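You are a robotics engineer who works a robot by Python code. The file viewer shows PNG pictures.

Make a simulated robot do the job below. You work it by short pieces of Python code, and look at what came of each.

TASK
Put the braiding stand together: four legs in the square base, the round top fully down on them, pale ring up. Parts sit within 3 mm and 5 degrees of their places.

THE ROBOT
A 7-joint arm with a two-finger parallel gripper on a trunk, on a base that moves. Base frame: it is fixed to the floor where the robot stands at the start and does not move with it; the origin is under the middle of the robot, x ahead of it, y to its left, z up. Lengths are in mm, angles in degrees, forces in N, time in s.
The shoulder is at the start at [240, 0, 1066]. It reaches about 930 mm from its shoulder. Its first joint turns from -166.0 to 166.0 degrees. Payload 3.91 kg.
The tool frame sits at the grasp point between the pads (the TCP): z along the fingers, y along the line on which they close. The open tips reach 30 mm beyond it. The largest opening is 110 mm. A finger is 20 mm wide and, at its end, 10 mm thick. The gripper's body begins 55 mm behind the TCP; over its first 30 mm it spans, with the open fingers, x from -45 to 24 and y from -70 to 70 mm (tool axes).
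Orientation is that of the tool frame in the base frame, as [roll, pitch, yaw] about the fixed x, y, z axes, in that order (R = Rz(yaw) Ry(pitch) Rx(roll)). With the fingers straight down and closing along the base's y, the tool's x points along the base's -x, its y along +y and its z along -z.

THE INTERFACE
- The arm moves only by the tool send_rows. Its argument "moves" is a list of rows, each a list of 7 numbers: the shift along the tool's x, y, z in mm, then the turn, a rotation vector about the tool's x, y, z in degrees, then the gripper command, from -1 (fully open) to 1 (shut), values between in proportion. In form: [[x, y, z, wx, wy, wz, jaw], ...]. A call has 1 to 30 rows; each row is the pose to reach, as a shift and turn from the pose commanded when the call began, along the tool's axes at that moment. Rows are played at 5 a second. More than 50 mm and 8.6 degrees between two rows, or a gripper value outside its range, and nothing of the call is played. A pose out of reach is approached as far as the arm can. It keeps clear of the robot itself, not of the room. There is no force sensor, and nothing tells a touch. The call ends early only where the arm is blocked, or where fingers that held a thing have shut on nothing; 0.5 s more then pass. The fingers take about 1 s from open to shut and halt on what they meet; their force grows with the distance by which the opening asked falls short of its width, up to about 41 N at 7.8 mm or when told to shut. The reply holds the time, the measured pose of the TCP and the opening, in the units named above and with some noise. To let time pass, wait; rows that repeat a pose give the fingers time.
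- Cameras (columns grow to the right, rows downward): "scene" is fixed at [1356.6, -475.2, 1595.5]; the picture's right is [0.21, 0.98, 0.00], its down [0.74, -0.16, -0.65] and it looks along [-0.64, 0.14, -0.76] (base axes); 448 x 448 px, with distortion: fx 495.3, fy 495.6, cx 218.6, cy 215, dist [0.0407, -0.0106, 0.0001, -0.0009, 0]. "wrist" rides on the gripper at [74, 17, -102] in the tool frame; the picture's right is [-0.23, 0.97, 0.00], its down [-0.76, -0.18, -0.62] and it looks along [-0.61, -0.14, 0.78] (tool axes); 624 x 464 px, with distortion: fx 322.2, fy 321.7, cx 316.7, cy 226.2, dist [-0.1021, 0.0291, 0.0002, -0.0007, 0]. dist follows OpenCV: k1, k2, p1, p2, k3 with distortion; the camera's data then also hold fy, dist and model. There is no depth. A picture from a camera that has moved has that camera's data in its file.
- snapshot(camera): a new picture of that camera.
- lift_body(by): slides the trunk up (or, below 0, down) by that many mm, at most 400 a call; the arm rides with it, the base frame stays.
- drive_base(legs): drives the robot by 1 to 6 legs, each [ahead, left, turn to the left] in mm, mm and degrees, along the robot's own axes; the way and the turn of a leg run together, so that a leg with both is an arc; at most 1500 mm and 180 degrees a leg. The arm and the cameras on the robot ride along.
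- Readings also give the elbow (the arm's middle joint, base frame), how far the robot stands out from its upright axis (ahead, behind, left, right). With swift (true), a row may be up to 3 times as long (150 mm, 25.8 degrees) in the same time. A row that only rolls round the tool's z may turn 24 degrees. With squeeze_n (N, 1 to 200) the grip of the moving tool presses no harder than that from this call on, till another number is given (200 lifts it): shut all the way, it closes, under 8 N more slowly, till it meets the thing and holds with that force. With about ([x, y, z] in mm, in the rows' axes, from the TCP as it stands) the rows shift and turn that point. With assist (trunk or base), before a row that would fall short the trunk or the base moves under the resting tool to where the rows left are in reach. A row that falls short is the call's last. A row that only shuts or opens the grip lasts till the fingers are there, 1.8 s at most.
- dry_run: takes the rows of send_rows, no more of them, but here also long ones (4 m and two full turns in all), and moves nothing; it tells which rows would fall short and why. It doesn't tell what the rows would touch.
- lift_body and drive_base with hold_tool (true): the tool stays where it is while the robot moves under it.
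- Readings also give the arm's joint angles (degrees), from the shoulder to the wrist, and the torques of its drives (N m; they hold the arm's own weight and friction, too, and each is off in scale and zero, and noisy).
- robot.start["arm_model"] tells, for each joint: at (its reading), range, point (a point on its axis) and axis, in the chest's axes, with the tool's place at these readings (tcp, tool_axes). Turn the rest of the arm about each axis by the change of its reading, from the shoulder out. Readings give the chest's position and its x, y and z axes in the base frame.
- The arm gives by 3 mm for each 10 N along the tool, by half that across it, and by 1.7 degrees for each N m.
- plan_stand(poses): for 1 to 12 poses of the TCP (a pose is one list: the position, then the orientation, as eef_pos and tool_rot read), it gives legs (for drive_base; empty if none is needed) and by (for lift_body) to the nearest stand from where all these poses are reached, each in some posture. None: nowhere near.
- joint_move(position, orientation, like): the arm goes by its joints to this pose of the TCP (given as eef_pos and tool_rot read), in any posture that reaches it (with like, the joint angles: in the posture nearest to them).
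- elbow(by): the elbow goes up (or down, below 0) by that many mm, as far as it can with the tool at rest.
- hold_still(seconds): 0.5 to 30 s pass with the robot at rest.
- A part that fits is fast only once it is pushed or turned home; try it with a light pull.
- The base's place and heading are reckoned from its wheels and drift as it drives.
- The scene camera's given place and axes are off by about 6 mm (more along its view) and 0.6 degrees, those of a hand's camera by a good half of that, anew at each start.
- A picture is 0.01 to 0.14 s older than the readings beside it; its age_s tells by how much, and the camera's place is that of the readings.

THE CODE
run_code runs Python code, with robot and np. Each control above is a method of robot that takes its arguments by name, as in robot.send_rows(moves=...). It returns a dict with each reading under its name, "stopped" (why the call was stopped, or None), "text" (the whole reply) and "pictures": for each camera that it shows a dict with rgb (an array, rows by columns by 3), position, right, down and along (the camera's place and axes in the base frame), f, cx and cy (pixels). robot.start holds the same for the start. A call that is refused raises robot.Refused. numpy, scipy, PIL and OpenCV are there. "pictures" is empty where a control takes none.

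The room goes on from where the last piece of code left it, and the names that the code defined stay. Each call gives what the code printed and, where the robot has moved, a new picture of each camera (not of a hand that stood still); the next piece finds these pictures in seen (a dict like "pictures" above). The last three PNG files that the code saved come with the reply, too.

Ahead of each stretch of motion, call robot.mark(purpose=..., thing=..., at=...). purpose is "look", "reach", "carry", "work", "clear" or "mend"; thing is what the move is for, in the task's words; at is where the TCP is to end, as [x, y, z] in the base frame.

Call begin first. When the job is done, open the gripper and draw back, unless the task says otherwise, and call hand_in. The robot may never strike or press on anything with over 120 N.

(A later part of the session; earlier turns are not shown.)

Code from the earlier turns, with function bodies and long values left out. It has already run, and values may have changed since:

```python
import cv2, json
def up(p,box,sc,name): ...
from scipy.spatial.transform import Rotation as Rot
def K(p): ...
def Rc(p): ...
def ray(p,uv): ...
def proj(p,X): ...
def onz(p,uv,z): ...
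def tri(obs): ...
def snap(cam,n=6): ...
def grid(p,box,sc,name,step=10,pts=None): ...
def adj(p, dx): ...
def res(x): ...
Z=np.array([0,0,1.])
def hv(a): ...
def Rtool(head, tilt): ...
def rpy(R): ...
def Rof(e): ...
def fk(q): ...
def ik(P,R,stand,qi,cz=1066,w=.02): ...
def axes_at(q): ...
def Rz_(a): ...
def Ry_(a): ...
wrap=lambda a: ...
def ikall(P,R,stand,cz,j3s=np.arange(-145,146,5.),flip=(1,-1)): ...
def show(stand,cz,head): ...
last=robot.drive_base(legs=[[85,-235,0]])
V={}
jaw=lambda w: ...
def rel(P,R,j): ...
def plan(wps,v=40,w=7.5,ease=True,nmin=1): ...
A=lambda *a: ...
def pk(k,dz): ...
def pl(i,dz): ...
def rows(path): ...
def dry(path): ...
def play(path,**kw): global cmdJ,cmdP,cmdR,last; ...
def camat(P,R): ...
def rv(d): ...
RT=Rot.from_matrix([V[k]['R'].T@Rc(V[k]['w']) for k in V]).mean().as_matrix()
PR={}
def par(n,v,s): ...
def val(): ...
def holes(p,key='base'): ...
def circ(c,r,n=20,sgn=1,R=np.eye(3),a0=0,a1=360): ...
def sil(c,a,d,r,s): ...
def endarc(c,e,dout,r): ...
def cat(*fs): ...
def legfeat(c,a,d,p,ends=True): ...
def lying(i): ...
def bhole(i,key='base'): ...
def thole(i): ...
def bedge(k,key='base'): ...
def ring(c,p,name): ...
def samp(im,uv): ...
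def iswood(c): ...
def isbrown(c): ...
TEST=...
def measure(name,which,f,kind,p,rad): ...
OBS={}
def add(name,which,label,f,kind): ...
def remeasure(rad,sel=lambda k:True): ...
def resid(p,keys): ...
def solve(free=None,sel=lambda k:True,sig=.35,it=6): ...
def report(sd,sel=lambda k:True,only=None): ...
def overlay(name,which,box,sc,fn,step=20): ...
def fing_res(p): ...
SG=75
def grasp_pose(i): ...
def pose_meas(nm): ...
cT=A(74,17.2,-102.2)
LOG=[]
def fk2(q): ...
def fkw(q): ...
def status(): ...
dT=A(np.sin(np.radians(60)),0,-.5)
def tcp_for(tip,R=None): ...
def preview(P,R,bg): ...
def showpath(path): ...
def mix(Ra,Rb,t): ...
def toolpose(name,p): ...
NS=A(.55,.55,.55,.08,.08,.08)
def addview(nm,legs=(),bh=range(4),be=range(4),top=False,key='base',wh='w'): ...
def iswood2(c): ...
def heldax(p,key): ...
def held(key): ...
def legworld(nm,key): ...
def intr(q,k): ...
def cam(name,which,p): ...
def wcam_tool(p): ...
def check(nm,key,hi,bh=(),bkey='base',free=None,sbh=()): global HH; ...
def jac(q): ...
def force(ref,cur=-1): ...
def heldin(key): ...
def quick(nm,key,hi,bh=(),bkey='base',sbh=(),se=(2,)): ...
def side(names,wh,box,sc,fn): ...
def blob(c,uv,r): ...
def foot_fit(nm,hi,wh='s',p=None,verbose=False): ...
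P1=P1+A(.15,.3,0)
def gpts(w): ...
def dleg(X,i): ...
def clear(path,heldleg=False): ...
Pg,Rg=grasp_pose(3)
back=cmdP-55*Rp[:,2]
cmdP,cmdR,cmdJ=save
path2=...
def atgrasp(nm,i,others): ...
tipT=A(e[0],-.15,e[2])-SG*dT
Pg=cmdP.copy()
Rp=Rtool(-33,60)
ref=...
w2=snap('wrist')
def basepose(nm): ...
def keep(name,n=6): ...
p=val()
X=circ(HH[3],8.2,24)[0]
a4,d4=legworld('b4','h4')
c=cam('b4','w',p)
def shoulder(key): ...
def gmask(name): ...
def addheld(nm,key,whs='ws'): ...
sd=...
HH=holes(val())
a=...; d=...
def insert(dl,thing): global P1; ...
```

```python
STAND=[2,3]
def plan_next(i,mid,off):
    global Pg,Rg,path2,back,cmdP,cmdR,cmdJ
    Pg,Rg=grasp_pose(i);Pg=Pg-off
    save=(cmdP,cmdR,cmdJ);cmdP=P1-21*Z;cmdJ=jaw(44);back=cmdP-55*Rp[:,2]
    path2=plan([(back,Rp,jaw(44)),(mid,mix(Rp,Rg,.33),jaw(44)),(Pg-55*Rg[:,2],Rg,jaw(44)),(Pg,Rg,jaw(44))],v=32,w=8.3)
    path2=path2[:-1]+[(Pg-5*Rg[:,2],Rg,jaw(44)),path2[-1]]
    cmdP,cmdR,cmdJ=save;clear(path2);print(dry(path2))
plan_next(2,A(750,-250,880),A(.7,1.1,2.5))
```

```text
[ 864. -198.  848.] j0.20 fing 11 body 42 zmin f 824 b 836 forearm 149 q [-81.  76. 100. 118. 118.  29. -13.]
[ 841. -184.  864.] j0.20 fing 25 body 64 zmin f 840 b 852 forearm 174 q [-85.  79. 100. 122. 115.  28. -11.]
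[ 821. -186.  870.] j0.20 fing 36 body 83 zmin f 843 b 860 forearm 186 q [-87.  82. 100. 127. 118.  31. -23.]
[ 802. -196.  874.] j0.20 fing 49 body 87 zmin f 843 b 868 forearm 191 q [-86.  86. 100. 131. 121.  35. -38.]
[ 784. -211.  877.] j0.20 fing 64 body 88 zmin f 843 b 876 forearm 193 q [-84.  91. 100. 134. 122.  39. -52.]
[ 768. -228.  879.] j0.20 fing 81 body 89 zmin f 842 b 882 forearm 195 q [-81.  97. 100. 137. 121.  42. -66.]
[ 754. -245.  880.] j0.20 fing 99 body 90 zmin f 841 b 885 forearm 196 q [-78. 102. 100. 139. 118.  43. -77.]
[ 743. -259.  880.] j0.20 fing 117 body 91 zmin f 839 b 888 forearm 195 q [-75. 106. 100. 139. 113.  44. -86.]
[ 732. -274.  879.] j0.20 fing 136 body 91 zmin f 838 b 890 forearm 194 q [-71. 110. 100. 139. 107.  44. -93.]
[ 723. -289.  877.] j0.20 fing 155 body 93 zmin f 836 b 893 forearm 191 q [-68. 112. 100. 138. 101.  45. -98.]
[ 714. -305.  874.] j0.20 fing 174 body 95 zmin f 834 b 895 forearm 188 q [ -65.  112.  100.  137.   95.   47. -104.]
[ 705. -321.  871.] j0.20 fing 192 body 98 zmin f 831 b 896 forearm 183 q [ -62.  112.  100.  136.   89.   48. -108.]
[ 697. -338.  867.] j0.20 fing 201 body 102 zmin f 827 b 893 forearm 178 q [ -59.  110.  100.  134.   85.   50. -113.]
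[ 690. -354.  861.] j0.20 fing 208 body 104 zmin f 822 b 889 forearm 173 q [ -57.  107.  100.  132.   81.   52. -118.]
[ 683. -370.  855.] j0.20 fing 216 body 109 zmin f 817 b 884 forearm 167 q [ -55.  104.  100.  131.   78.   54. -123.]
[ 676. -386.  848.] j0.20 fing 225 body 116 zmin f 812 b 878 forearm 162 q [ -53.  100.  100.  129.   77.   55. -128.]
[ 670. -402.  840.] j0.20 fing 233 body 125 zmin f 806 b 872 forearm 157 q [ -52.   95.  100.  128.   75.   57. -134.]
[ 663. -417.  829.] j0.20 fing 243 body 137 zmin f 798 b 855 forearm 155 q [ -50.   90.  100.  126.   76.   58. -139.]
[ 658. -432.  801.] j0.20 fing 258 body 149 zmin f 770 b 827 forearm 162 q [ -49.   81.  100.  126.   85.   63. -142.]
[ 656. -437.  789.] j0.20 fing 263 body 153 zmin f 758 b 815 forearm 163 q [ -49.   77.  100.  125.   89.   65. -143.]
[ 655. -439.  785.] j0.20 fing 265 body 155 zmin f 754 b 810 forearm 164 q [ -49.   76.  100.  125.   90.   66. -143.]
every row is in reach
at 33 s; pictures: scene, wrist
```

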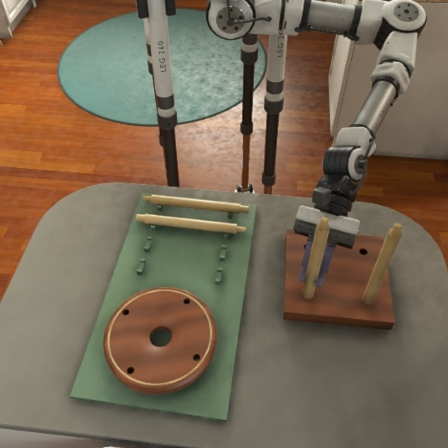

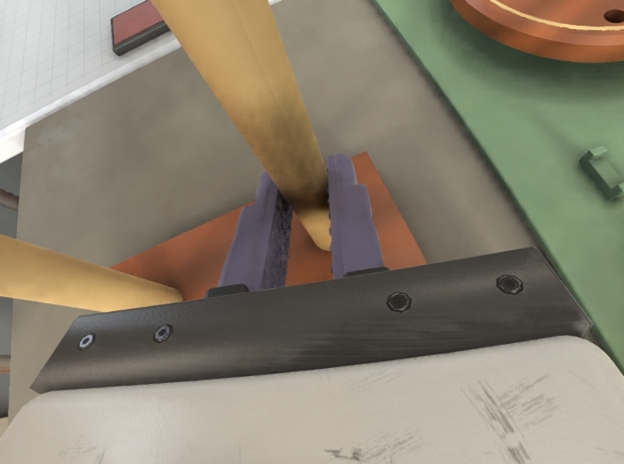

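```python
def release_and_go(old,new):
    robot.mark(purpose="clear",thing=old,at=back.tolist())
    play([(P1-21*Z,Rp,1),(P1-21*Z,Rp,jaw(44))])
    assert last['width']>38
    robot.mark(purpose="reach",thing=new,at=Pg.tolist())
    return play(path2)
release_and_go("second leg","third leg")
e=atgrasp('g2',2,(1,))
```

```text
t 34.3 stopped None cmd [ 876.5  -209.12  838.19] read-cmd [1.3  2.52 2.21] [-0.05 -0.08  0.3 ] fk-cmd [0.88 0.49 4.4 ] [-0.09  0.04  0.  ] w 44.3
  q [-74.9, 88.3, 107.8, 116.4, 129.7, 17.5, -34.0] tq [-0.15, 13.16, -10.93, -0.97, 0.04, -0.76, -0.14] elbow [454.5, 97.1, 1041.8] chest [225.2, -241.1, 1063.9] [-581.0, 101.0]
t 39.0 stopped None cmd [ 655.22 -439.24  785.07] read-cmd [1.98 0.54 2.53] [-0.06  0.12  0.29] fk-cmd [1.72 1.24 3.98] [-0.09  0.03  0.09] w 44.3
  q [-48.2, 81.4, 102.1, 125.2, 86.2, 60.3, -142.5] tq [-0.76, 11.61, -9.83, -0.06, -0.25, -0.4, -0.13] elbow [588.1, 2.8, 1000.7] chest [225.2, -241.1, 1064.4] [-581.0, 101.0]
wcam [ 0.32  4.07 -1.24  0.17 -0.18  0.07] +- [0.36 0.16 0.54 0.06 0.1  0.06]
legz [772.03] +- [0.38]
ldim [  7.92  10.52   6.01  19.83 221.81 239.17] +- [0.06 0.02 0.06 3.   5.   0.43]
base [ 855.3  -145.39  774.72  -18.27] +- [0.33 0.32 0.39 0.07]
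top [ 924.01 -501.81  792.74   -0.69] +- [0.32 0.5  0.41 0.08]
n_g2 [ 0.06 -0.02 -0.15 -0.    0.   -0.03] +- [0.35 0.53 0.26 0.07 0.08 0.05]
g2/w/L2 31 0.10
leg in tool [-0.47 -1.04 17.65] [ 86.52   0.27 -50.14]
at 39 s; pictures: scene, wrist, a.png
```

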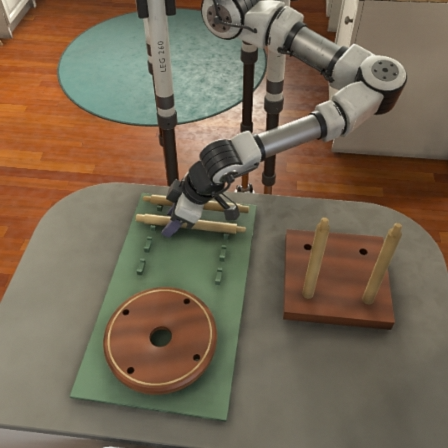

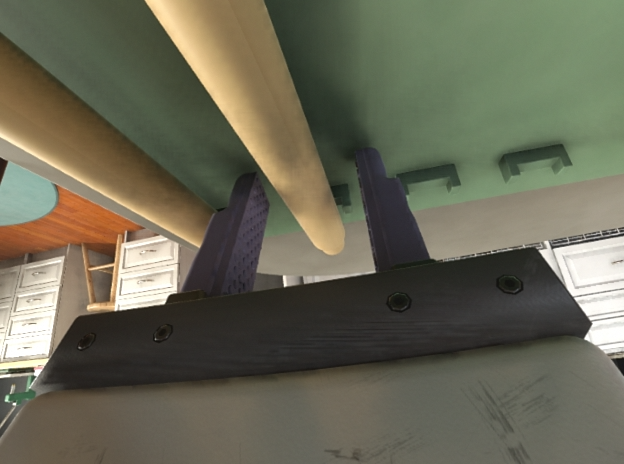

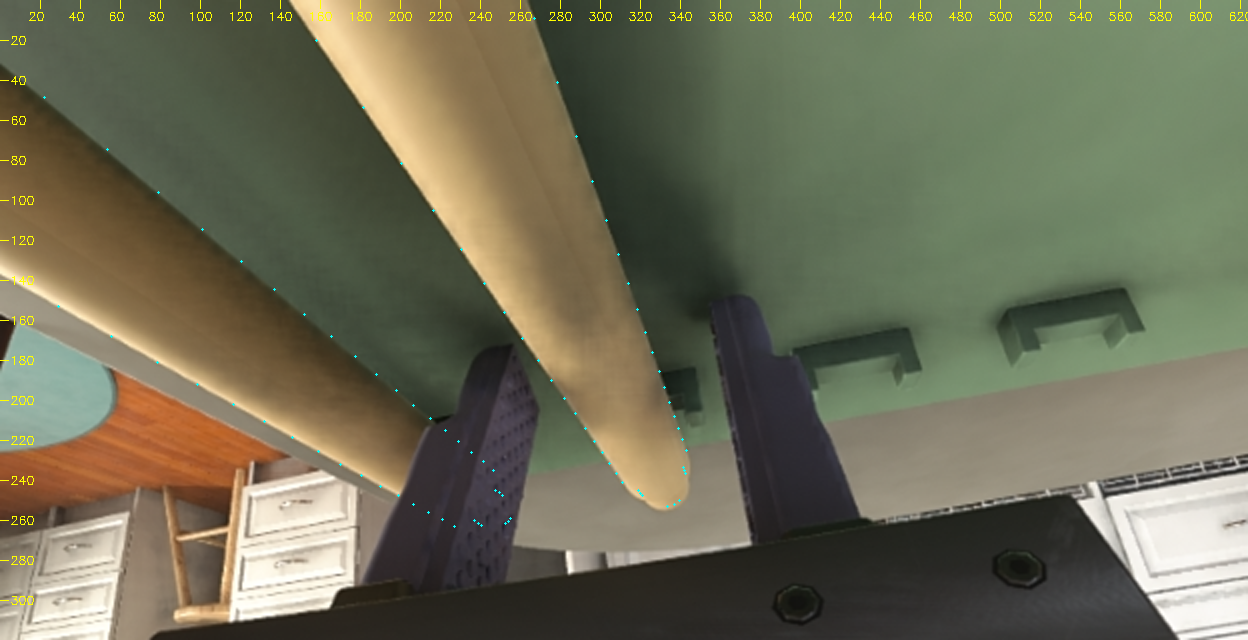

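```python
Pg=cmdP+(e[1]+.1)*cmdR[:,1]
play([(Pg,Rg,jaw(36)),(Pg,Rg,1)])
tipT=A(e[0],-.1,e[2])-SG*dT
keep('c2');addheld('c2','h2','w');del OBS[('c2','w','sh')]
for rad in (4,1.5): remeasure(rad,lambda k:k[0]=='c2');sd=solve(['h2'],lambda k:k[0]=='c2')
report(sd,lambda k:k[0]=='c2');print(tipT);tipT=PR['h2'][0][:3].copy()
OFFP=A(1.4,2.0,0);Rp=Rtool(-45,60)
HH=holes(val());Ph=tcp_for(HH[1]+7*Z)-OFFP
path=plan([(Pg+35*Z,Rg,1),(Pg+A(15,60,105),mix(Rg,Rp,.36),1),(Ph+A(-8,-14,26),mix(Rg,Rp,.97),1),(Ph,Rp,1)],v=30,w=8.3)
path=path[:-1]+[(Ph+4*Z,Rp,1),path[-1]]
clear(path,True);print(dry(path))
```

```text
t 40.0 stopped None cmd [ 654.34 -438.9   785.07] read-cmd [2.36 1.   2.43] [-0.06  0.12  0.29] fk-cmd [1.44 1.06 4.36] [-0.12  0.08  0.09] w 19.3
  q [-48.3, 81.4, 102.1, 125.4, 86.2, 60.3, -142.6] tq [-0.16, 11.44, -9.9, -0.1, -0.31, -0.47, -0.09] elbow [588.1, 2.8, 1000.7] chest [225.3, -241.1, 1064.4] [-581.0, 101.0]
h2 [-65.45   0.03  55.09  -0.05   0.06] +- [0.89 0.18 0.61 0.17 0.08]
c2/w/held 66 0.08
[-65.42  -0.1   55.15]
[ 654. -439.  802.] j1.00 fing 270 body 155 zmin f 771 b 827 forearm 166 q [ -48.   81.  100.  126.   86.   62. -144.] leg 176 z 787
[ 654. -439.  826.] j1.00 fing 271 body 156 zmin f 794 b 854 forearm 170 q [ -47.   90.  100.  128.   81.   57. -142.] leg 172 z 810
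[ 655. -434.  844.] j1.00 fing 273 body 156 zmin f 810 b 874 forearm 183 q [ -47.   97.  100.  130.   79.   54. -138.] leg 160 z 822
[ 657. -426.  860.] j1.00 fing 272 body 155 zmin f 825 b 887 forearm 192 q [ -47.  105.  100.  132.   79.   50. -134.] leg 147 z 832
[ 660. -415.  873.] j1.00 fing 268 body 154 zmin f 838 b 898 forearm 201 q [ -48.  111.  100.  134.   78.   46. -128.] leg 135 z 839
[ 663. -401.  883.] j1.00 fing 263 body 154 zmin f 847 b 907 forearm 212 q [ -51.  117.  100.  137.   79.   43. -123.] leg 123 z 843
[ 667. -387.  889.] j1.00 fing 257 body 156 zmin f 853 b 911 forearm 221 q [ -53.  121.  100.  139.   83.   40. -118.] leg 114 z 842
[ 671. -372.  890.] j1.00 fing 246 body 153 zmin f 854 b 911 forearm 228 q [ -56.  122.  100.  141.   89.   38. -115.] leg 106 z 838
[ 678. -352.  891.] j1.00 fing 226 body 143 zmin f 854 b 906 forearm 228 q [ -61.  122.  100.  142.   94.   37. -109.] leg 95 z 833
[ 688. -327.  891.] j1.00 fing 202 body 132 zmin f 854 b 902 forearm 224 q [ -66.  120.  100.  143.   99.   36. -102.] leg 82 z 828
[ 700. -298.  891.] j1.00 fing 176 body 120 zmin f 854 b 899 forearm 220 q [-72. 117. 100. 143. 102.  35. -91.] leg 69 z 823
[ 713. -266.  891.] j1.00 fing 150 body 112 zmin f 854 b 896 forearm 217 q [-78. 113. 100. 142. 103.  34. -77.] leg 58 z 819
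[ 728. -233.  892.] j1.00 fing 127 body 110 zmin f 855 b 894 forearm 216 q [-84. 108. 100. 140. 101.  33. -61.] leg 56 z 816
[ 742. -200.  892.] j1.00 fing 111 body 115 zmin f 857 b 892 forearm 220 q [-89. 103. 100. 136.  96.  31. -42.] leg 63 z 813
[ 757. -168.  892.] j1.00 fing 103 body 123 zmin f 859 b 892 forearm 228 q [-92.  99. 100. 132.  89.  30. -22.] leg 75 z 810
[ 771. -138.  892.] j1.00 fing 103 body 130 zmin f 861 b 889 forearm 225 q [-94.  96. 100. 127.  78.  30.  -1.] leg 88 z 809
[ 784. -111.  892.] j1.00 fing 96 body 131 zmin f 863 b 885 forearm 226 q [-95.  93. 100. 121.  67.  30.  20.] leg 86 z 808
[795. -89. 892.] j1.00 fing 86 body 135 zmin f 865 b 882 forearm 230 q [-95.  91. 100. 116.  57.  31.  40.] leg 88 z 807
[804. -72. 882.] j1.00 fing 80 body 137 zmin f 858 b 870 forearm 235 q [-95.  87. 100. 112.  51.  34.  53.] leg 91 z 798
[808. -66. 870.] j1.00 fing 79 body 139 zmin f 846 b 858 forearm 236 q [-95.  84. 100. 109.  51.  36.  57.] leg 92 z 786
[808. -66. 866.] j1.00 fing 79 body 138 zmin f 842 b 854 forearm 236 q [-95.  84. 100. 109.  52.  36.  57.] leg 92 z 782
every row is in reach
at 40 s; pictures: scene, wrist
```

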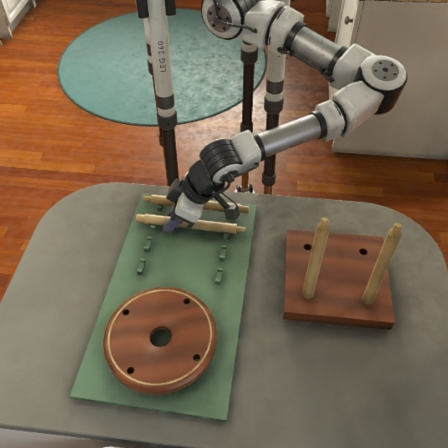

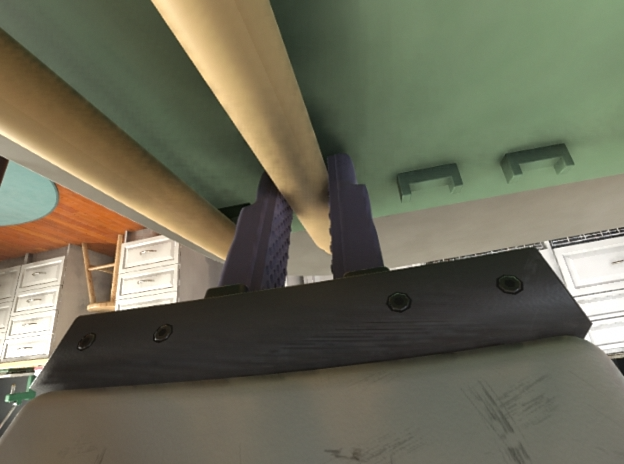

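```python
robot.mark(purpose="carry",thing="third leg",at=(Ph-27*Z).tolist())
play(path);ref=len(LOG)-1
a,d=check('b2','h2',1,bh=(0,))
overlay('b2','s',(290,160,430,320),7,'a.png',10);overlay('b2','w',(0,0,624,320),2,'b.png')
p=val();c=cam('b2','w',p);grid(c,(300,225,350,270),14,'c.png',5,proj(c,np.vstack([circ(HH[1],8.2,24)[0],circ(a+19.5*d,10.5,24)[0]])))
```

```text
t 44.5 stopped None cmd [807.76 -66.17 865.95] read-cmd [0.74 0.07 0.95] [-0.21 -0.07  0.33] fk-cmd [1.91 0.02 3.67] [-0.07 -0.05  0.12] w 19.3
  q [-96.0, 70.2, 90.1, 109.0, 69.5, 48.0, 46.6] tq [-0.44, 13.04, -10.37, 0.93, -0.48, -0.83, -0.14] elbow [324.1, 101.5, 939.9] chest [225.3, -241.1, 1064.4] [-581.0, 101.0]
wcam [ 0.4   4.05 -1.39  0.18 -0.17  0.06] +- [0.34 0.15 0.51 0.05 0.09 0.06]
legz [772.18] +- [0.35]
ldim [  7.91  10.53   5.99  19.91 221.99 239.1 ] +- [0.06 0.02 0.06 3.   4.99 0.41]
base [ 855.18 -145.41  774.92  -18.25] +- [0.29 0.29 0.36 0.06]
h2 [-65.72  -0.01  55.47   0.03   0.04] +- [0.37 0.13 0.45 0.1  0.06]
n_b2 [ 0.3   0.27 -0.65  0.03  0.04  0.02] +- [0.28 0.31 0.3  0.06 0.05 0.05]
b2/w/held 57 0.28; b2/s/held 62 0.64; b2/w/sh 9 0.44; b2/w/h0 16 0.23; b2/w/e0 7 0.07; b2/w/e1 7 0.34; b2/w/e2 7 0.06; b2/w/e3 16 0.06
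tip [820.47 -76.86 782.18] dir [-0.1  0.1] hole-tip [-0.88  2.06 -7.26]
at 45 s; pictures: scene, wrist, a.png, b.png, c.png
```

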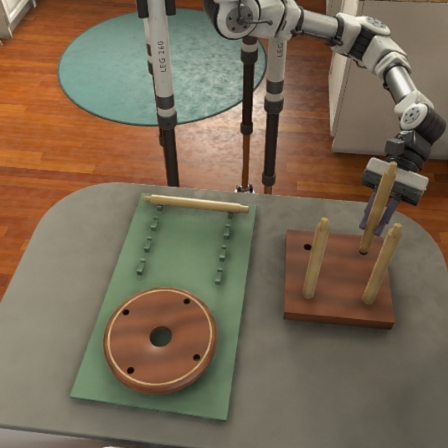

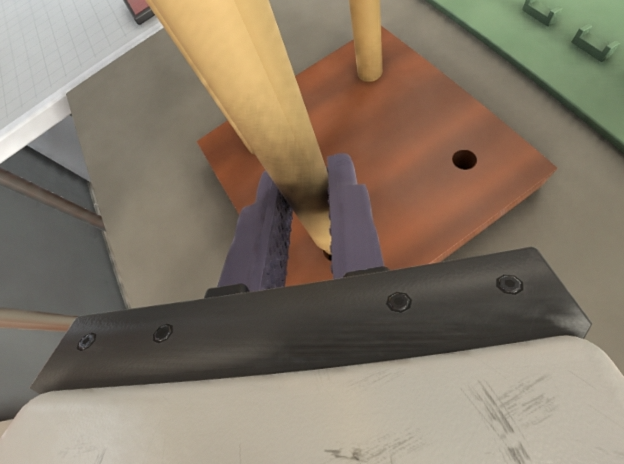

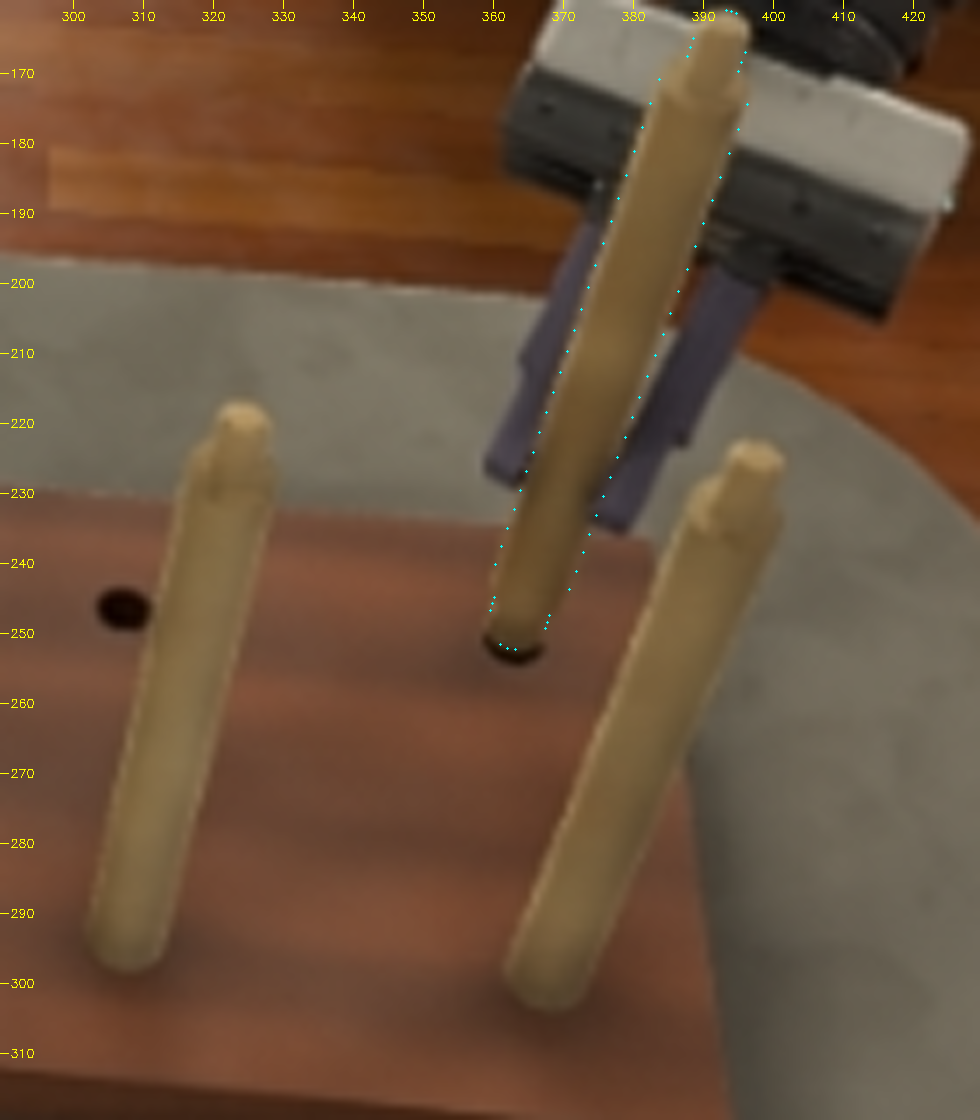

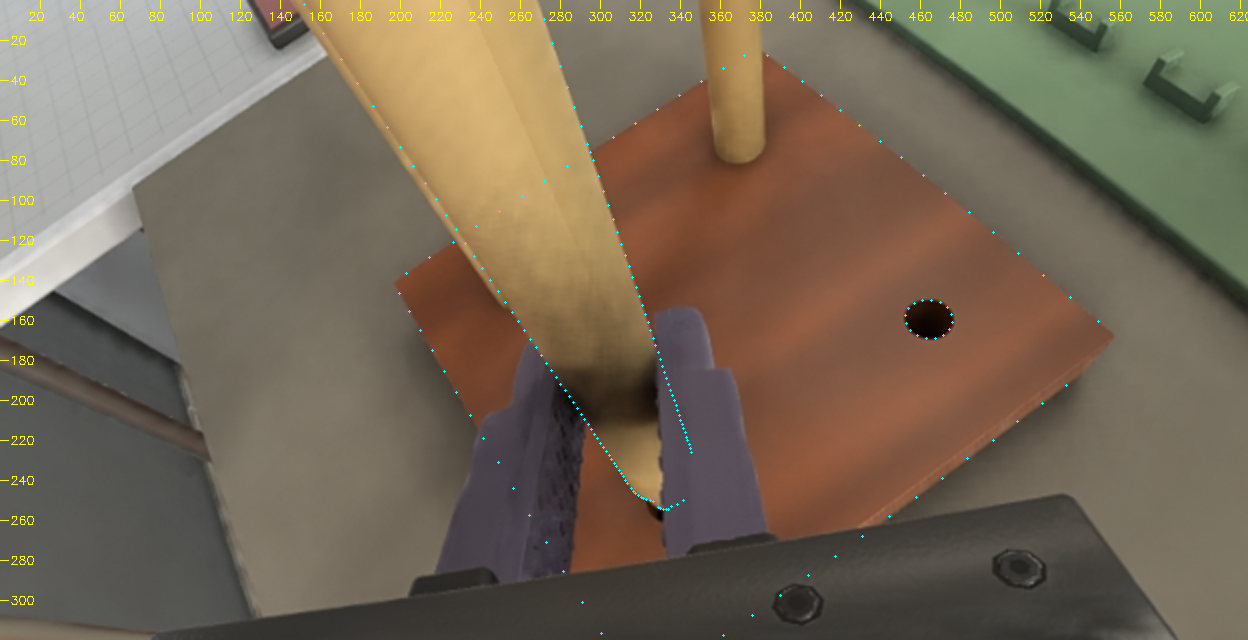

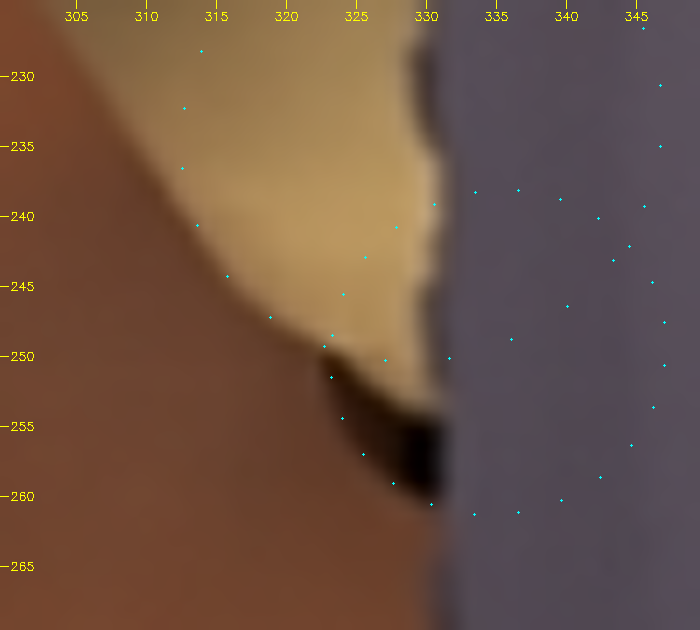

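```python
ok=insert(A(-1.0,2.2,-7.2),"third leg")
_=quick('j2','h2',1,bh=(0,),sbh=());print(foot_fit('j2',1))
STAND=[2,3,1]
plan_next(1,A(700,-150,880),A(.9,.8,2.5))
```

```text
t 45.6 stopped None cmd [806.76 -63.97 850.75] read-cmd [0.04 0.17 1.75] [-0.21 -0.07  0.33] fk-cmd [ 1.59 -0.31  2.53] [-0.2  -0.11  0.13] w 19.3
  q [-96.5, 68.7, 91.4, 108.2, 69.9, 47.8, 48.5] tq [-0.12, 12.98, -10.58, 0.91, -0.59, -0.51, -0.18] elbow [322.1, 98.3, 930.9] chest [225.3, -241.1, 1064.4] [-581.0, 101.0]
force [-1.78 -0.17  0.28]
t 46.5 stopped None cmd [806.76 -63.97 835.25] read-cmd [1.24 0.47 6.25] [-0.25 -0.46  0.46] fk-cmd [2.21 1.18 6.64] [-0.39 -0.34  0.31] w 19.3
  q [-96.7, 67.5, 92.2, 107.4, 70.2, 47.5, 49.9] tq [-0.94, 10.56, -5.15, -1.04, 0.52, 0.77, -0.06] elbow [322.7, 96.0, 925.1] chest [223.2, -240.4, 1064.5] [-581.0, 101.0]
force [ -1.94  -0.21 -11.05]
n_j2 [-0.06 -0.73 -0.43 -0.03 -0.01  0.01] +- [0.24 0.21 0.17 0.05 0.05 0.08]
g_j2 [-65.54  -0.08  55.77   0.13   0.05] +- [0.48 0.18 0.56 0.18 0.08]
b_j2 [ 855.53 -145.97  774.92  -18.21] +- [0.23 0.27 0.01 0.1 ]
j2/w/held 59 0.09; j2/s/held 55 0.51; j2/w/h0 16 0.31; j2/w/e0 9 0.05; j2/w/e1 8 0.44; j2/w/e2 8 0.08; j2/w/e3 15 0.04; j2/s/e2 11 0.07
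tip-hole [  0.2    0.06 -19.26] dir [-0.52  0.38] slip 0.004067818618028685 base moved [ 0.35 -0.56  0.    0.05]
(array([ 2.83, -0.02,  0.44]), np.float64(0.49053290073941924))
[797. -49. 847.] j0.20 fing 10 body 49 zmin f 824 b 835 forearm 151 q [-97.  80. 100. 108.  54.  39.  60.]
[778. -31. 863.] j0.20 fing 25 body 75 zmin f 839 b 851 forearm 177 q [-101.   83.  100.  109.   49.   41.   63.]
[760. -36. 869.] j0.20 fing 28 body 77 zmin f 843 b 861 forearm 179 q [-102.   87.  100.  112.   51.   42.   62.]
[743. -58. 874.] j0.20 fing 25 body 75 zmin f 844 b 872 forearm 166 q [-102.   91.  100.  118.   57.   41.   58.]
[726. -91. 877.] j0.20 fing 44 body 52 zmin f 844 b 883 forearm 151 q [-101.   96.  100.  124.   64.   40.   51.]
[ 711. -126.  879.] j0.20 fing 71 body 53 zmin f 844 b 892 forearm 144 q [-98. 102. 100. 131.  71.  39.  43.]
[ 698. -155.  880.] j0.20 fing 95 body 73 zmin f 843 b 898 forearm 146 q [-95. 108. 100. 135.  78.  39.  35.]
[ 685. -184.  879.] j0.20 fing 123 body 92 zmin f 841 b 902 forearm 157 q [-89. 114. 100. 140.  84.  40.  27.]
[ 672. -217.  877.] j0.20 fing 157 body 123 zmin f 839 b 904 forearm 180 q [-82. 119. 100. 143.  89.  42.  17.]
[ 660. -251.  874.] j0.20 fing 185 body 162 zmin f 836 b 906 forearm 204 q [-72. 122. 100. 145.  92.  48.   9.]
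[ 648. -284.  869.] j0.20 fing 202 body 179 zmin f 833 b 907 forearm 204 q [-62. 121. 100. 146.  93.  57.   3.]
[ 637. -315.  864.] j0.20 fing 223 body 200 zmin f 827 b 901 forearm 185 q [-50. 117. 100. 144.  93.  68.  -1.]
[ 628. -342.  857.] j0.20 fing 242 body 224 zmin f 821 b 893 forearm 160 q [-40. 111. 100. 142.  93.  81.  -3.]
[ 621. -363.  849.] j0.20 fing 258 body 246 zmin f 814 b 885 forearm 142 q [-32. 103. 100. 139.  94.  93.  -3.]
[ 617. -375.  840.] j0.20 fing 268 body 265 zmin f 807 b 874 forearm 131 q [-26.  96. 100. 135.  95. 105.  -2.]
[ 617. -377.  829.] j0.20 fing 269 body 272 zmin f 798 b 854 forearm 108 q [-24.  88. 100. 133.  98. 114.   1.]
[ 622. -363.  801.] j0.20 fing 257 body 259 zmin f 770 b 827 forearm 113 q [-29.  76. 100. 133. 110. 122.   6.]
[ 625. -355.  790.] j0.20 fing 250 body 251 zmin f 759 b 815 forearm 128 q [-31.  71. 100. 133. 116. 126.  10.]
[ 626. -352.  785.] j0.20 fing 248 body 249 zmin f 754 b 811 forearm 134 q [-32.  69. 100. 133. 118. 127.  12.]
every row is in reach
at 47 s; pictures: scene, wrist
```

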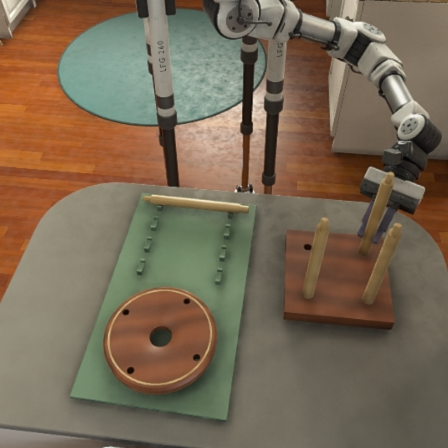

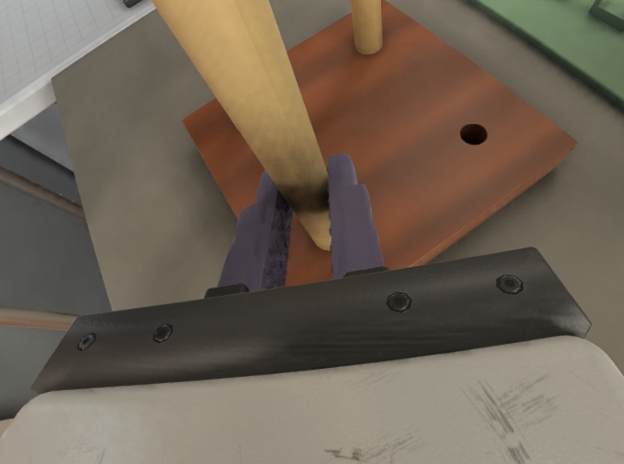

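```python
save=(cmdP,cmdR,cmdJ);cmdP=P1-21*Z;cmdJ=jaw(44);back=cmdP-58*Rp[:,2]
path2=plan([(back,Rp,jaw(44)),(A(728,-90,875),mix(Rp,Rg,.18),jaw(44)),(A(685,-275,865),mix(Rp,Rg,.6),jaw(44)),(Pg-48*Rg[:,2]+A(3,4,0),Rg,jaw(44)),(Pg,Rg,jaw(44))],v=30,w=8)
path2=path2[:-1]+[(Pg-5*Rg[:,2],Rg,jaw(44)),path2[-1]]
cmdP,cmdR,cmdJ=save;clear(path2);print(dry(path2))
for m,q,e_ in ikall(Pg,Rg,(87,-239.3,0),1066,np.arange(100,146,5.),(1,)): print(round(m),q.round(0),e_.round(0))
```

```text
[798. -48. 847.] j0.20 fing 9 body 49 zmin f 824 b 835 forearm 151 q [-97.  80. 100. 107.  54.  39.  60.]
[779. -30. 863.] j0.20 fing 24 body 75 zmin f 839 b 850 forearm 177 q [-100.   83.  100.  108.   49.   41.   63.]
[762. -33. 869.] j0.20 fing 30 body 80 zmin f 844 b 860 forearm 182 q [-102.   86.  100.  111.   50.   41.   63.]
[743. -58. 873.] j0.20 fing 25 body 77 zmin f 844 b 870 forearm 169 q [-103.   90.  100.  118.   56.   41.   58.]
[728. -89. 875.] j0.20 fing 40 body 54 zmin f 843 b 878 forearm 153 q [-101.   94.  100.  124.   64.   40.   52.]
[ 719. -116.  875.] j0.20 fing 60 body 45 zmin f 840 b 884 forearm 141 q [-99.  98. 100. 128.  71.  40.  45.]
[ 712. -146.  874.] j0.20 fing 78 body 57 zmin f 837 b 890 forearm 134 q [-95. 102. 100. 132.  78.  40.  37.]
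[ 707. -178.  873.] j0.20 fing 103 body 71 zmin f 835 b 892 forearm 135 q [-89. 107. 100. 136.  84.  41.  28.]
[ 701. -208.  871.] j0.20 fing 130 body 94 zmin f 832 b 895 forearm 147 q [-83. 110. 100. 138.  90.  44.  20.]
[ 696. -238.  869.] j0.20 fing 147 body 124 zmin f 830 b 897 forearm 168 q [-75. 113. 100. 139.  93.  49.  13.]
[ 689. -264.  866.] j0.20 fing 157 body 138 zmin f 828 b 898 forearm 182 q [-68. 114. 100. 140.  94.  54.   9.]
[ 680. -286.  864.] j0.20 fing 172 body 148 zmin f 827 b 900 forearm 184 q [-60. 114. 100. 140.  95.  62.   6.]
[ 666. -310.  860.] j0.20 fing 194 body 170 zmin f 823 b 897 forearm 177 q [-52. 113. 100. 140.  95.  71.   3.]
[ 650. -333.  854.] j0.20 fing 218 body 199 zmin f 818 b 891 forearm 164 q [-43. 109. 100. 139.  95.  81.   1.]
[ 635. -352.  847.] j0.20 fing 241 body 228 zmin f 812 b 882 forearm 151 q [-35. 103. 100. 138.  95.  92.  -1.]
[ 624. -366.  838.] j0.20 fing 257 body 252 zmin f 804 b 873 forearm 132 q [-29.  95. 100. 136.  97. 104.  -0.]
[ 620. -371.  826.] j0.20 fing 262 body 265 zmin f 795 b 851 forearm 106 q [-25.  87. 100. 133. 100. 115.   2.]
[ 623. -361.  801.] j0.20 fing 255 body 257 zmin f 770 b 827 forearm 114 q [-29.  76. 100. 133. 110. 122.   7.]
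[ 625. -355.  790.] j0.20 fing 250 body 251 zmin f 759 b 815 forearm 128 q [-31.  71. 100. 133. 116. 126.  10.]
[ 626. -352.  785.] j0.20 fing 248 body 249 zmin f 754 b 811 forearm 134 q [-32.  69. 100. 133. 118. 127.  12.]
every row is in reach
-12 [-32.  69. 100. 133. 118. 127.  12.] [626. -90. 930.]
0 [-29.  82. 105. 133. 109. 115.   6.] [ 652.  -94. 1004.]
12 [-26.  93. 110. 133. 103. 103.   2.] [ 664. -111. 1072.]
14 [-22. 102. 115. 133.  98.  93.   0.] [ 667. -136. 1128.]
14 [-18. 110. 120. 133.  94.  85.  -1.] [ 663. -163. 1173.]
8 [-13. 116. 125. 133.  91.  77.  -1.] [ 655. -191. 1208.]
2 [ -9. 122. 130. 133.  88.  71.  -1.] [ 645. -217. 1235.]
-2 [ -4. 126. 135. 133.  86.  65.  -1.] [ 634. -241. 1256.]
-5 [  0. 129. 140. 133.  83.  60.  -0.] [ 622. -264. 1272.]
-8 [  5. 132. 145. 133.  81.  56.   1.] [ 611. -284. 1285.]
at 47 s; pictures: scene, wrist
```

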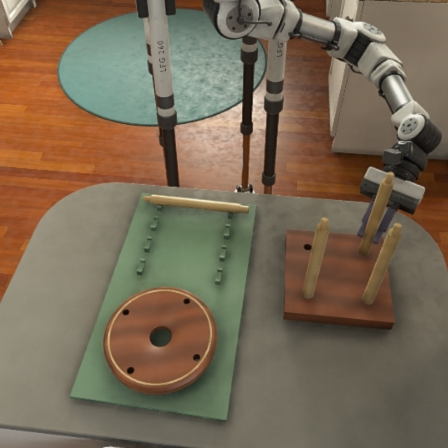

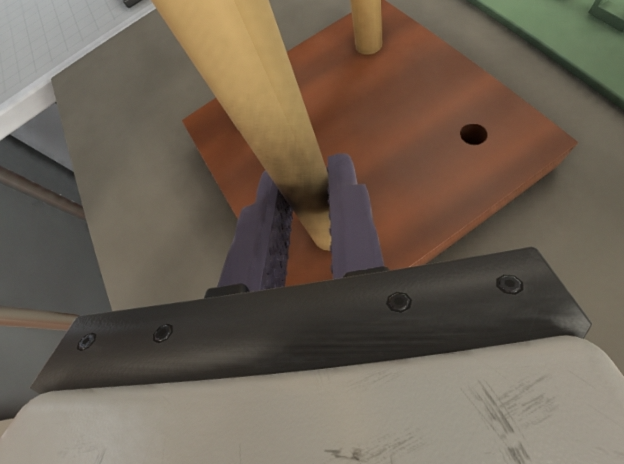

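```python
release_and_go("third leg","fourth leg")
e=atgrasp('g1',1,())
```

```text
t 47.4 stopped None cmd [806.76 -63.97 837.75] read-cmd [0.74 1.27 0.35] [-0.32  0.03 -0.13] fk-cmd [1.54 1.25 1.98] [-0.32  0.12 -0.21] w 44.3
  q [-96.5, 67.5, 92.2, 107.0, 69.9, 48.2, 50.3] tq [-0.11, 12.79, -10.27, 1.54, -0.51, -0.56, -0.15] elbow [322.0, 95.8, 920.9] chest [226.3, -241.6, 1063.9] [-581.0, 101.0]
t 51.8 stopped None cmd [ 625.91 -352.23  785.27] read-cmd [ 0.79  1.03 -0.27] [ 0.09 -0.04 -0.01] fk-cmd [0.63 2.22 0.07] [ 0.05  0.09 -0.22] w 44.3
  q [-21.1, 105.0, 116.6, 133.1, 97.2, 90.5, 0.5] tq [-0.86, 12.42, -7.84, -1.74, 0.0, 0.57, -0.02] elbow [663.3, -143.4, 1143.0] chest [225.4, -240.7, 1066.0] [-581.0, 101.0]
wcam [ 0.43  4.04 -1.54  0.17 -0.17  0.05] +- [0.34 0.15 0.5  0.05 0.09 0.06]
legz [772.16] +- [0.34]
ldim [  7.92  10.53   6.    19.89 221.98 239.28] +- [0.06 0.02 0.06 3.   4.99 0.4 ]
base [ 855.1  -145.3   774.92  -18.25] +- [0.29 0.28 0.35 0.06]
top [ 923.95 -501.88  792.91   -0.67] +- [0.3  0.47 0.37 0.08]
n_g1 [ 0.64 -0.24  0.48 -0.   -0.    0.02] +- [0.33 0.52 0.25 0.07 0.08 0.05]
g1/w/L1 29 0.13
leg in tool [-0.53  0.14 15.6 ] [ 86.58  -0.04 -50.04]
at 52 s; pictures: scene, wrist, a.png
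```

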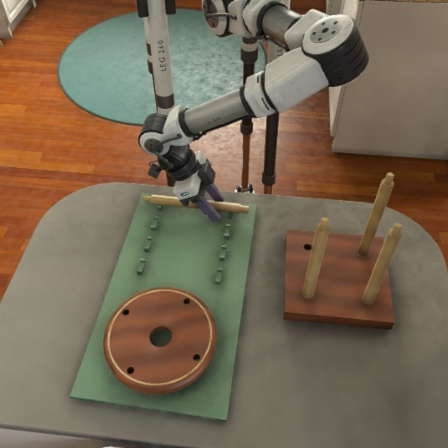

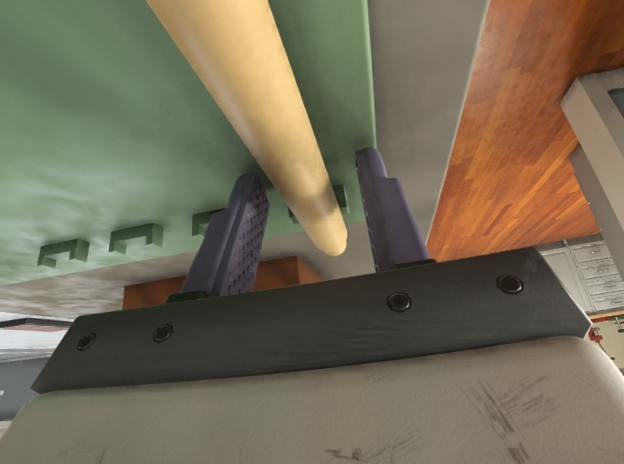

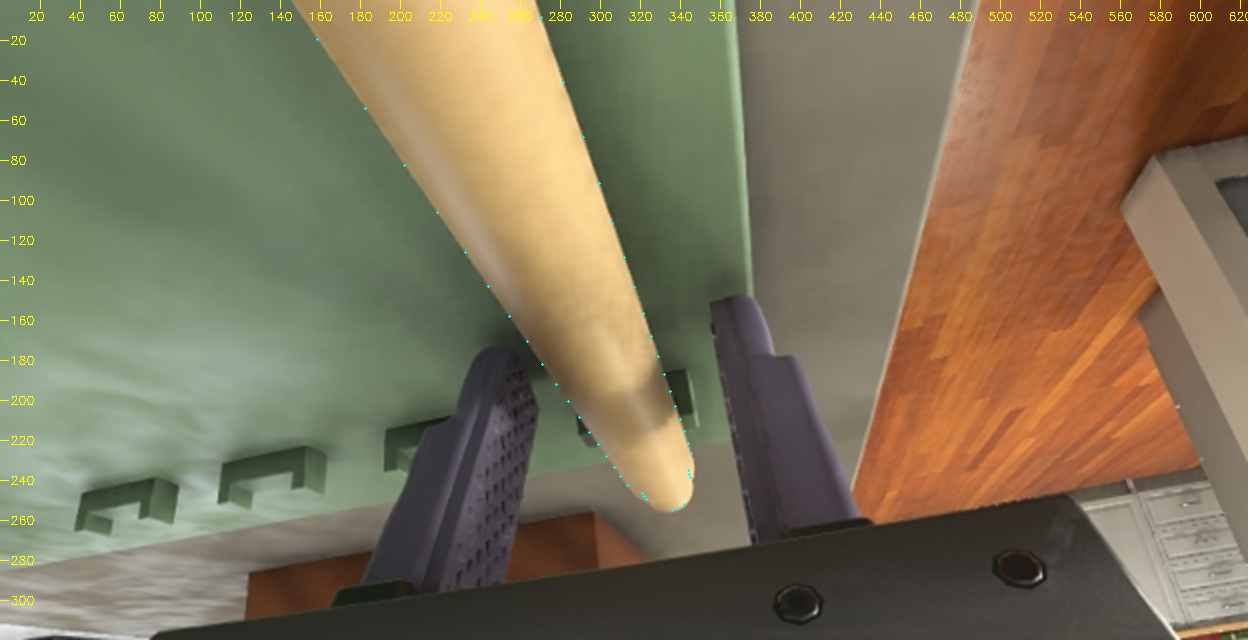

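```python
Pg=cmdP.copy()
play([(Pg,Rg,1)])
tipT=A(e[0],-.1,e[2])-SG*dT
keep('c1');addheld('c1','h1','w');del OBS[('c1','w','sh')]
for rad in (4,1.5): remeasure(rad,lambda k:k[0]=='c1');sd=solve(['h1'],lambda k:k[0]=='c1')
report(sd,lambda k:k[0]=='c1');print(tipT);tipT=PR['h1'][0][:3].copy()
OFFP=A(1.8,1.0,0);Rp=Rtool(-36,60)
HH=holes(val());Ph=tcp_for(HH[0]+7*Z)-OFFP
path=plan([(Pg+35*Z,Rg,1),(Pg+A(45,25,95),mix(Rg,Rp,.36),1),(Ph+A(-6,-12,24),mix(Rg,Rp,.97),1),(Ph,Rp,1)],v=27,w=8.3)
path=path[:-1]+[(Ph+4*Z,Rp,1),path[-1]]
clear(path,True);print(dry(path))
```

```text
t 52.8 stopped None cmd [ 625.91 -352.23  785.27] read-cmd [ 0.89  1.03 -0.17] [-0.16  0.15  0.04] fk-cmd [0.84 1.88 0.25] [-0.13  0.09 -0.14] w 19.3
  q [-21.2, 105.0, 116.5, 133.1, 97.2, 90.4, 0.5] tq [-0.2, 11.75, -7.51, -1.89, -0.02, 0.73, -0.07] elbow [663.3, -143.4, 1143.0] chest [225.5, -240.7, 1066.0] [-581.0, 101.0]
h1 [-65.31  -0.14  53.4    0.05   0.11] +- [0.88 0.15 0.59 0.15 0.07]
c1/w/held 54 0.05
[-65.48  -0.1   53.1 ]
[ 626. -352.  800.] j1.00 fing 256 body 249 zmin f 769 b 825 forearm 119 q [-31.  75. 100. 134. 112. 123.   9.] leg 222 z 786
[ 626. -352.  823.] j1.00 fing 256 body 248 zmin f 792 b 850 forearm 110 q [-30.  86. 100. 135. 103. 115.   5.] leg 222 z 808
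[ 630. -350.  840.] j1.00 fing 252 body 237 zmin f 807 b 874 forearm 144 q [-33.  97. 100. 137.  98. 102.   0.] leg 223 z 817
[ 638. -346.  855.] j1.00 fing 243 body 221 zmin f 821 b 889 forearm 149 q [-37. 107. 100. 139.  94.  89.  -2.] leg 219 z 824
[ 649. -341.  868.] j1.00 fing 231 body 204 zmin f 833 b 902 forearm 154 q [-42. 115. 100. 140.  92.  77.  -3.] leg 211 z 829
[ 661. -334.  876.] j1.00 fing 218 body 187 zmin f 842 b 911 forearm 167 q [-47. 120. 100. 140.  91.  66.  -4.] leg 203 z 830
[ 672. -326.  880.] j1.00 fing 206 body 172 zmin f 846 b 915 forearm 181 q [-52. 123. 100. 141.  92.  58.  -6.] leg 195 z 827
[ 683. -316.  882.] j1.00 fing 192 body 159 zmin f 847 b 911 forearm 190 q [-58. 123. 100. 142.  95.  51.  -9.] leg 186 z 822
[ 694. -302.  884.] j1.00 fing 176 body 147 zmin f 848 b 908 forearm 193 q [-64. 121. 100. 142.  98.  46. -10.] leg 175 z 817
[ 707. -285.  886.] j1.00 fing 158 body 133 zmin f 850 b 905 forearm 188 q [-70. 117. 100. 142. 102.  41. -11.] leg 162 z 814
[ 719. -266.  887.] j1.00 fing 139 body 117 zmin f 852 b 903 forearm 174 q [-76. 112. 100. 141. 104.  38. -11.] leg 149 z 810
[ 732. -246.  888.] j1.00 fing 120 body 102 zmin f 854 b 900 forearm 155 q [-81. 107. 100. 140. 105.  35.  -9.] leg 134 z 808
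[ 743. -226.  888.] j1.00 fing 103 body 80 zmin f 857 b 893 forearm 141 q [-86. 100. 100. 138. 106.  33.  -7.] leg 119 z 806
[ 754. -208.  889.] j1.00 fing 91 body 63 zmin f 860 b 887 forearm 133 q [-90.  94. 100. 136. 106.  31.  -6.] leg 103 z 805
[ 762. -192.  889.] j1.00 fing 83 body 48 zmin f 863 b 882 forearm 132 q [-94.  88. 100. 135. 106.  29.  -4.] leg 94 z 805
[ 769. -179.  880.] j1.00 fing 76 body 34 zmin f 855 b 868 forearm 131 q [-97.  80. 100. 133. 106.  31.  -1.] leg 92 z 796
[ 772. -174.  869.] j1.00 fing 71 body 29 zmin f 846 b 857 forearm 131 q [-98.  74. 100. 132. 106.  33.   3.] leg 92 z 786
[ 772. -174.  865.] j1.00 fing 71 body 29 zmin f 842 b 853 forearm 131 q [-98.  73. 100. 131. 106.  34.   4.] leg 92 z 782
every row is in reach
at 53 s; pictures: scene, wrist
```

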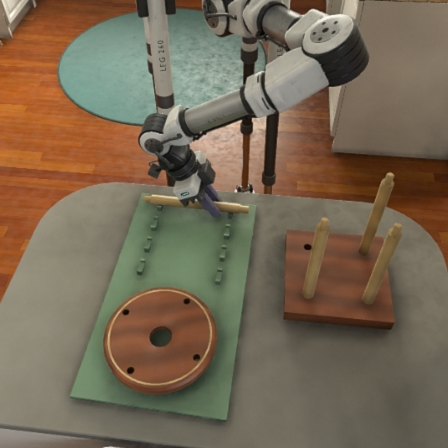

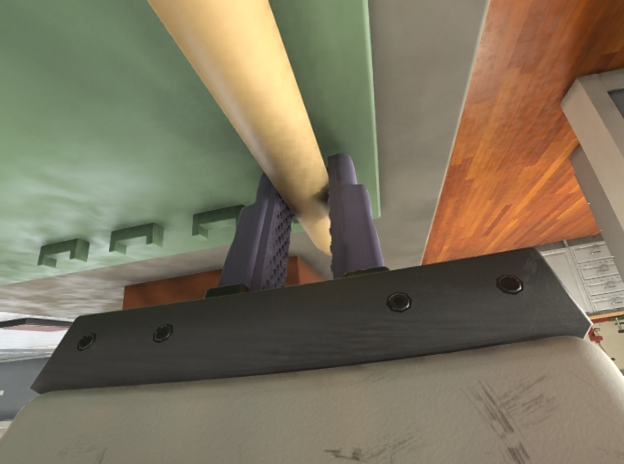

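```python
robot.mark(purpose="carry",thing="fourth leg",at=(Ph-27*Z).tolist())
play(path);ref=len(LOG)-1
a,d=check('b1','h1',0,bh=())
overlay('b1','s',(270,150,410,310),7,'a.png',10);overlay('b1','w',(0,0,624,320),2,'b.png')
p=val();c=cam('b1','w',p);grid(c,(300,225,350,270),14,'c.png',5,proj(c,np.vstack([circ(HH[0],8.2,24)[0],circ(a+19.5*d,10.5,24)[0]])))
```

```text
t 56.7 stopped None cmd [ 771.56 -174.03  865.17] read-cmd [ 0.24  2.53 -0.37] [ 0.02  0.11 -0.09] fk-cmd [ 1.24  1.77 -0.8 ] [-0.03  0.07 -0.16] w 19.3
  q [-98.9, 68.7, 98.3, 131.0, 105.8, 38.1, 6.4] tq [0.2, 9.44, -9.62, 1.56, 0.01, -1.06, -0.17] elbow [308.1, 97.0, 931.2] chest [225.5, -240.7, 1066.3] [-581.0, 101.0]
wcam [ 0.39  4.1  -1.48  0.18 -0.14  0.06] +- [0.33 0.14 0.48 0.05 0.09 0.05]
legz [772.08] +- [0.32]
ldim [  7.93  10.54   6.01  19.92 222.03 239.39] +- [0.06 0.02 0.06 3.   4.99 0.39]
base [ 855.18 -145.39  774.79  -18.26] +- [0.27 0.26 0.33 0.06]
h1 [-64.54  -0.09  53.06   0.02   0.09] +- [0.38 0.12 0.43 0.09 0.06]
n_b1 [-0.05  0.26  0.16  0.03 -0.06  0.06] +- [0.3  0.26 0.3  0.05 0.06 0.06]
b1/w/held 56 0.14; b1/s/held 51 0.41; b1/w/sh 11 0.23; b1/w/e0 8 0.06; b1/w/e1 9 0.08; b1/w/e3 15 0.10
tip [ 783.53 -179.82  782.13] dir [-0.03 -0.08] hole-tip [ 0.96 -1.17 -7.34]
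at 57 s; pictures: scene, wrist, a.png, b.png, c.png
```

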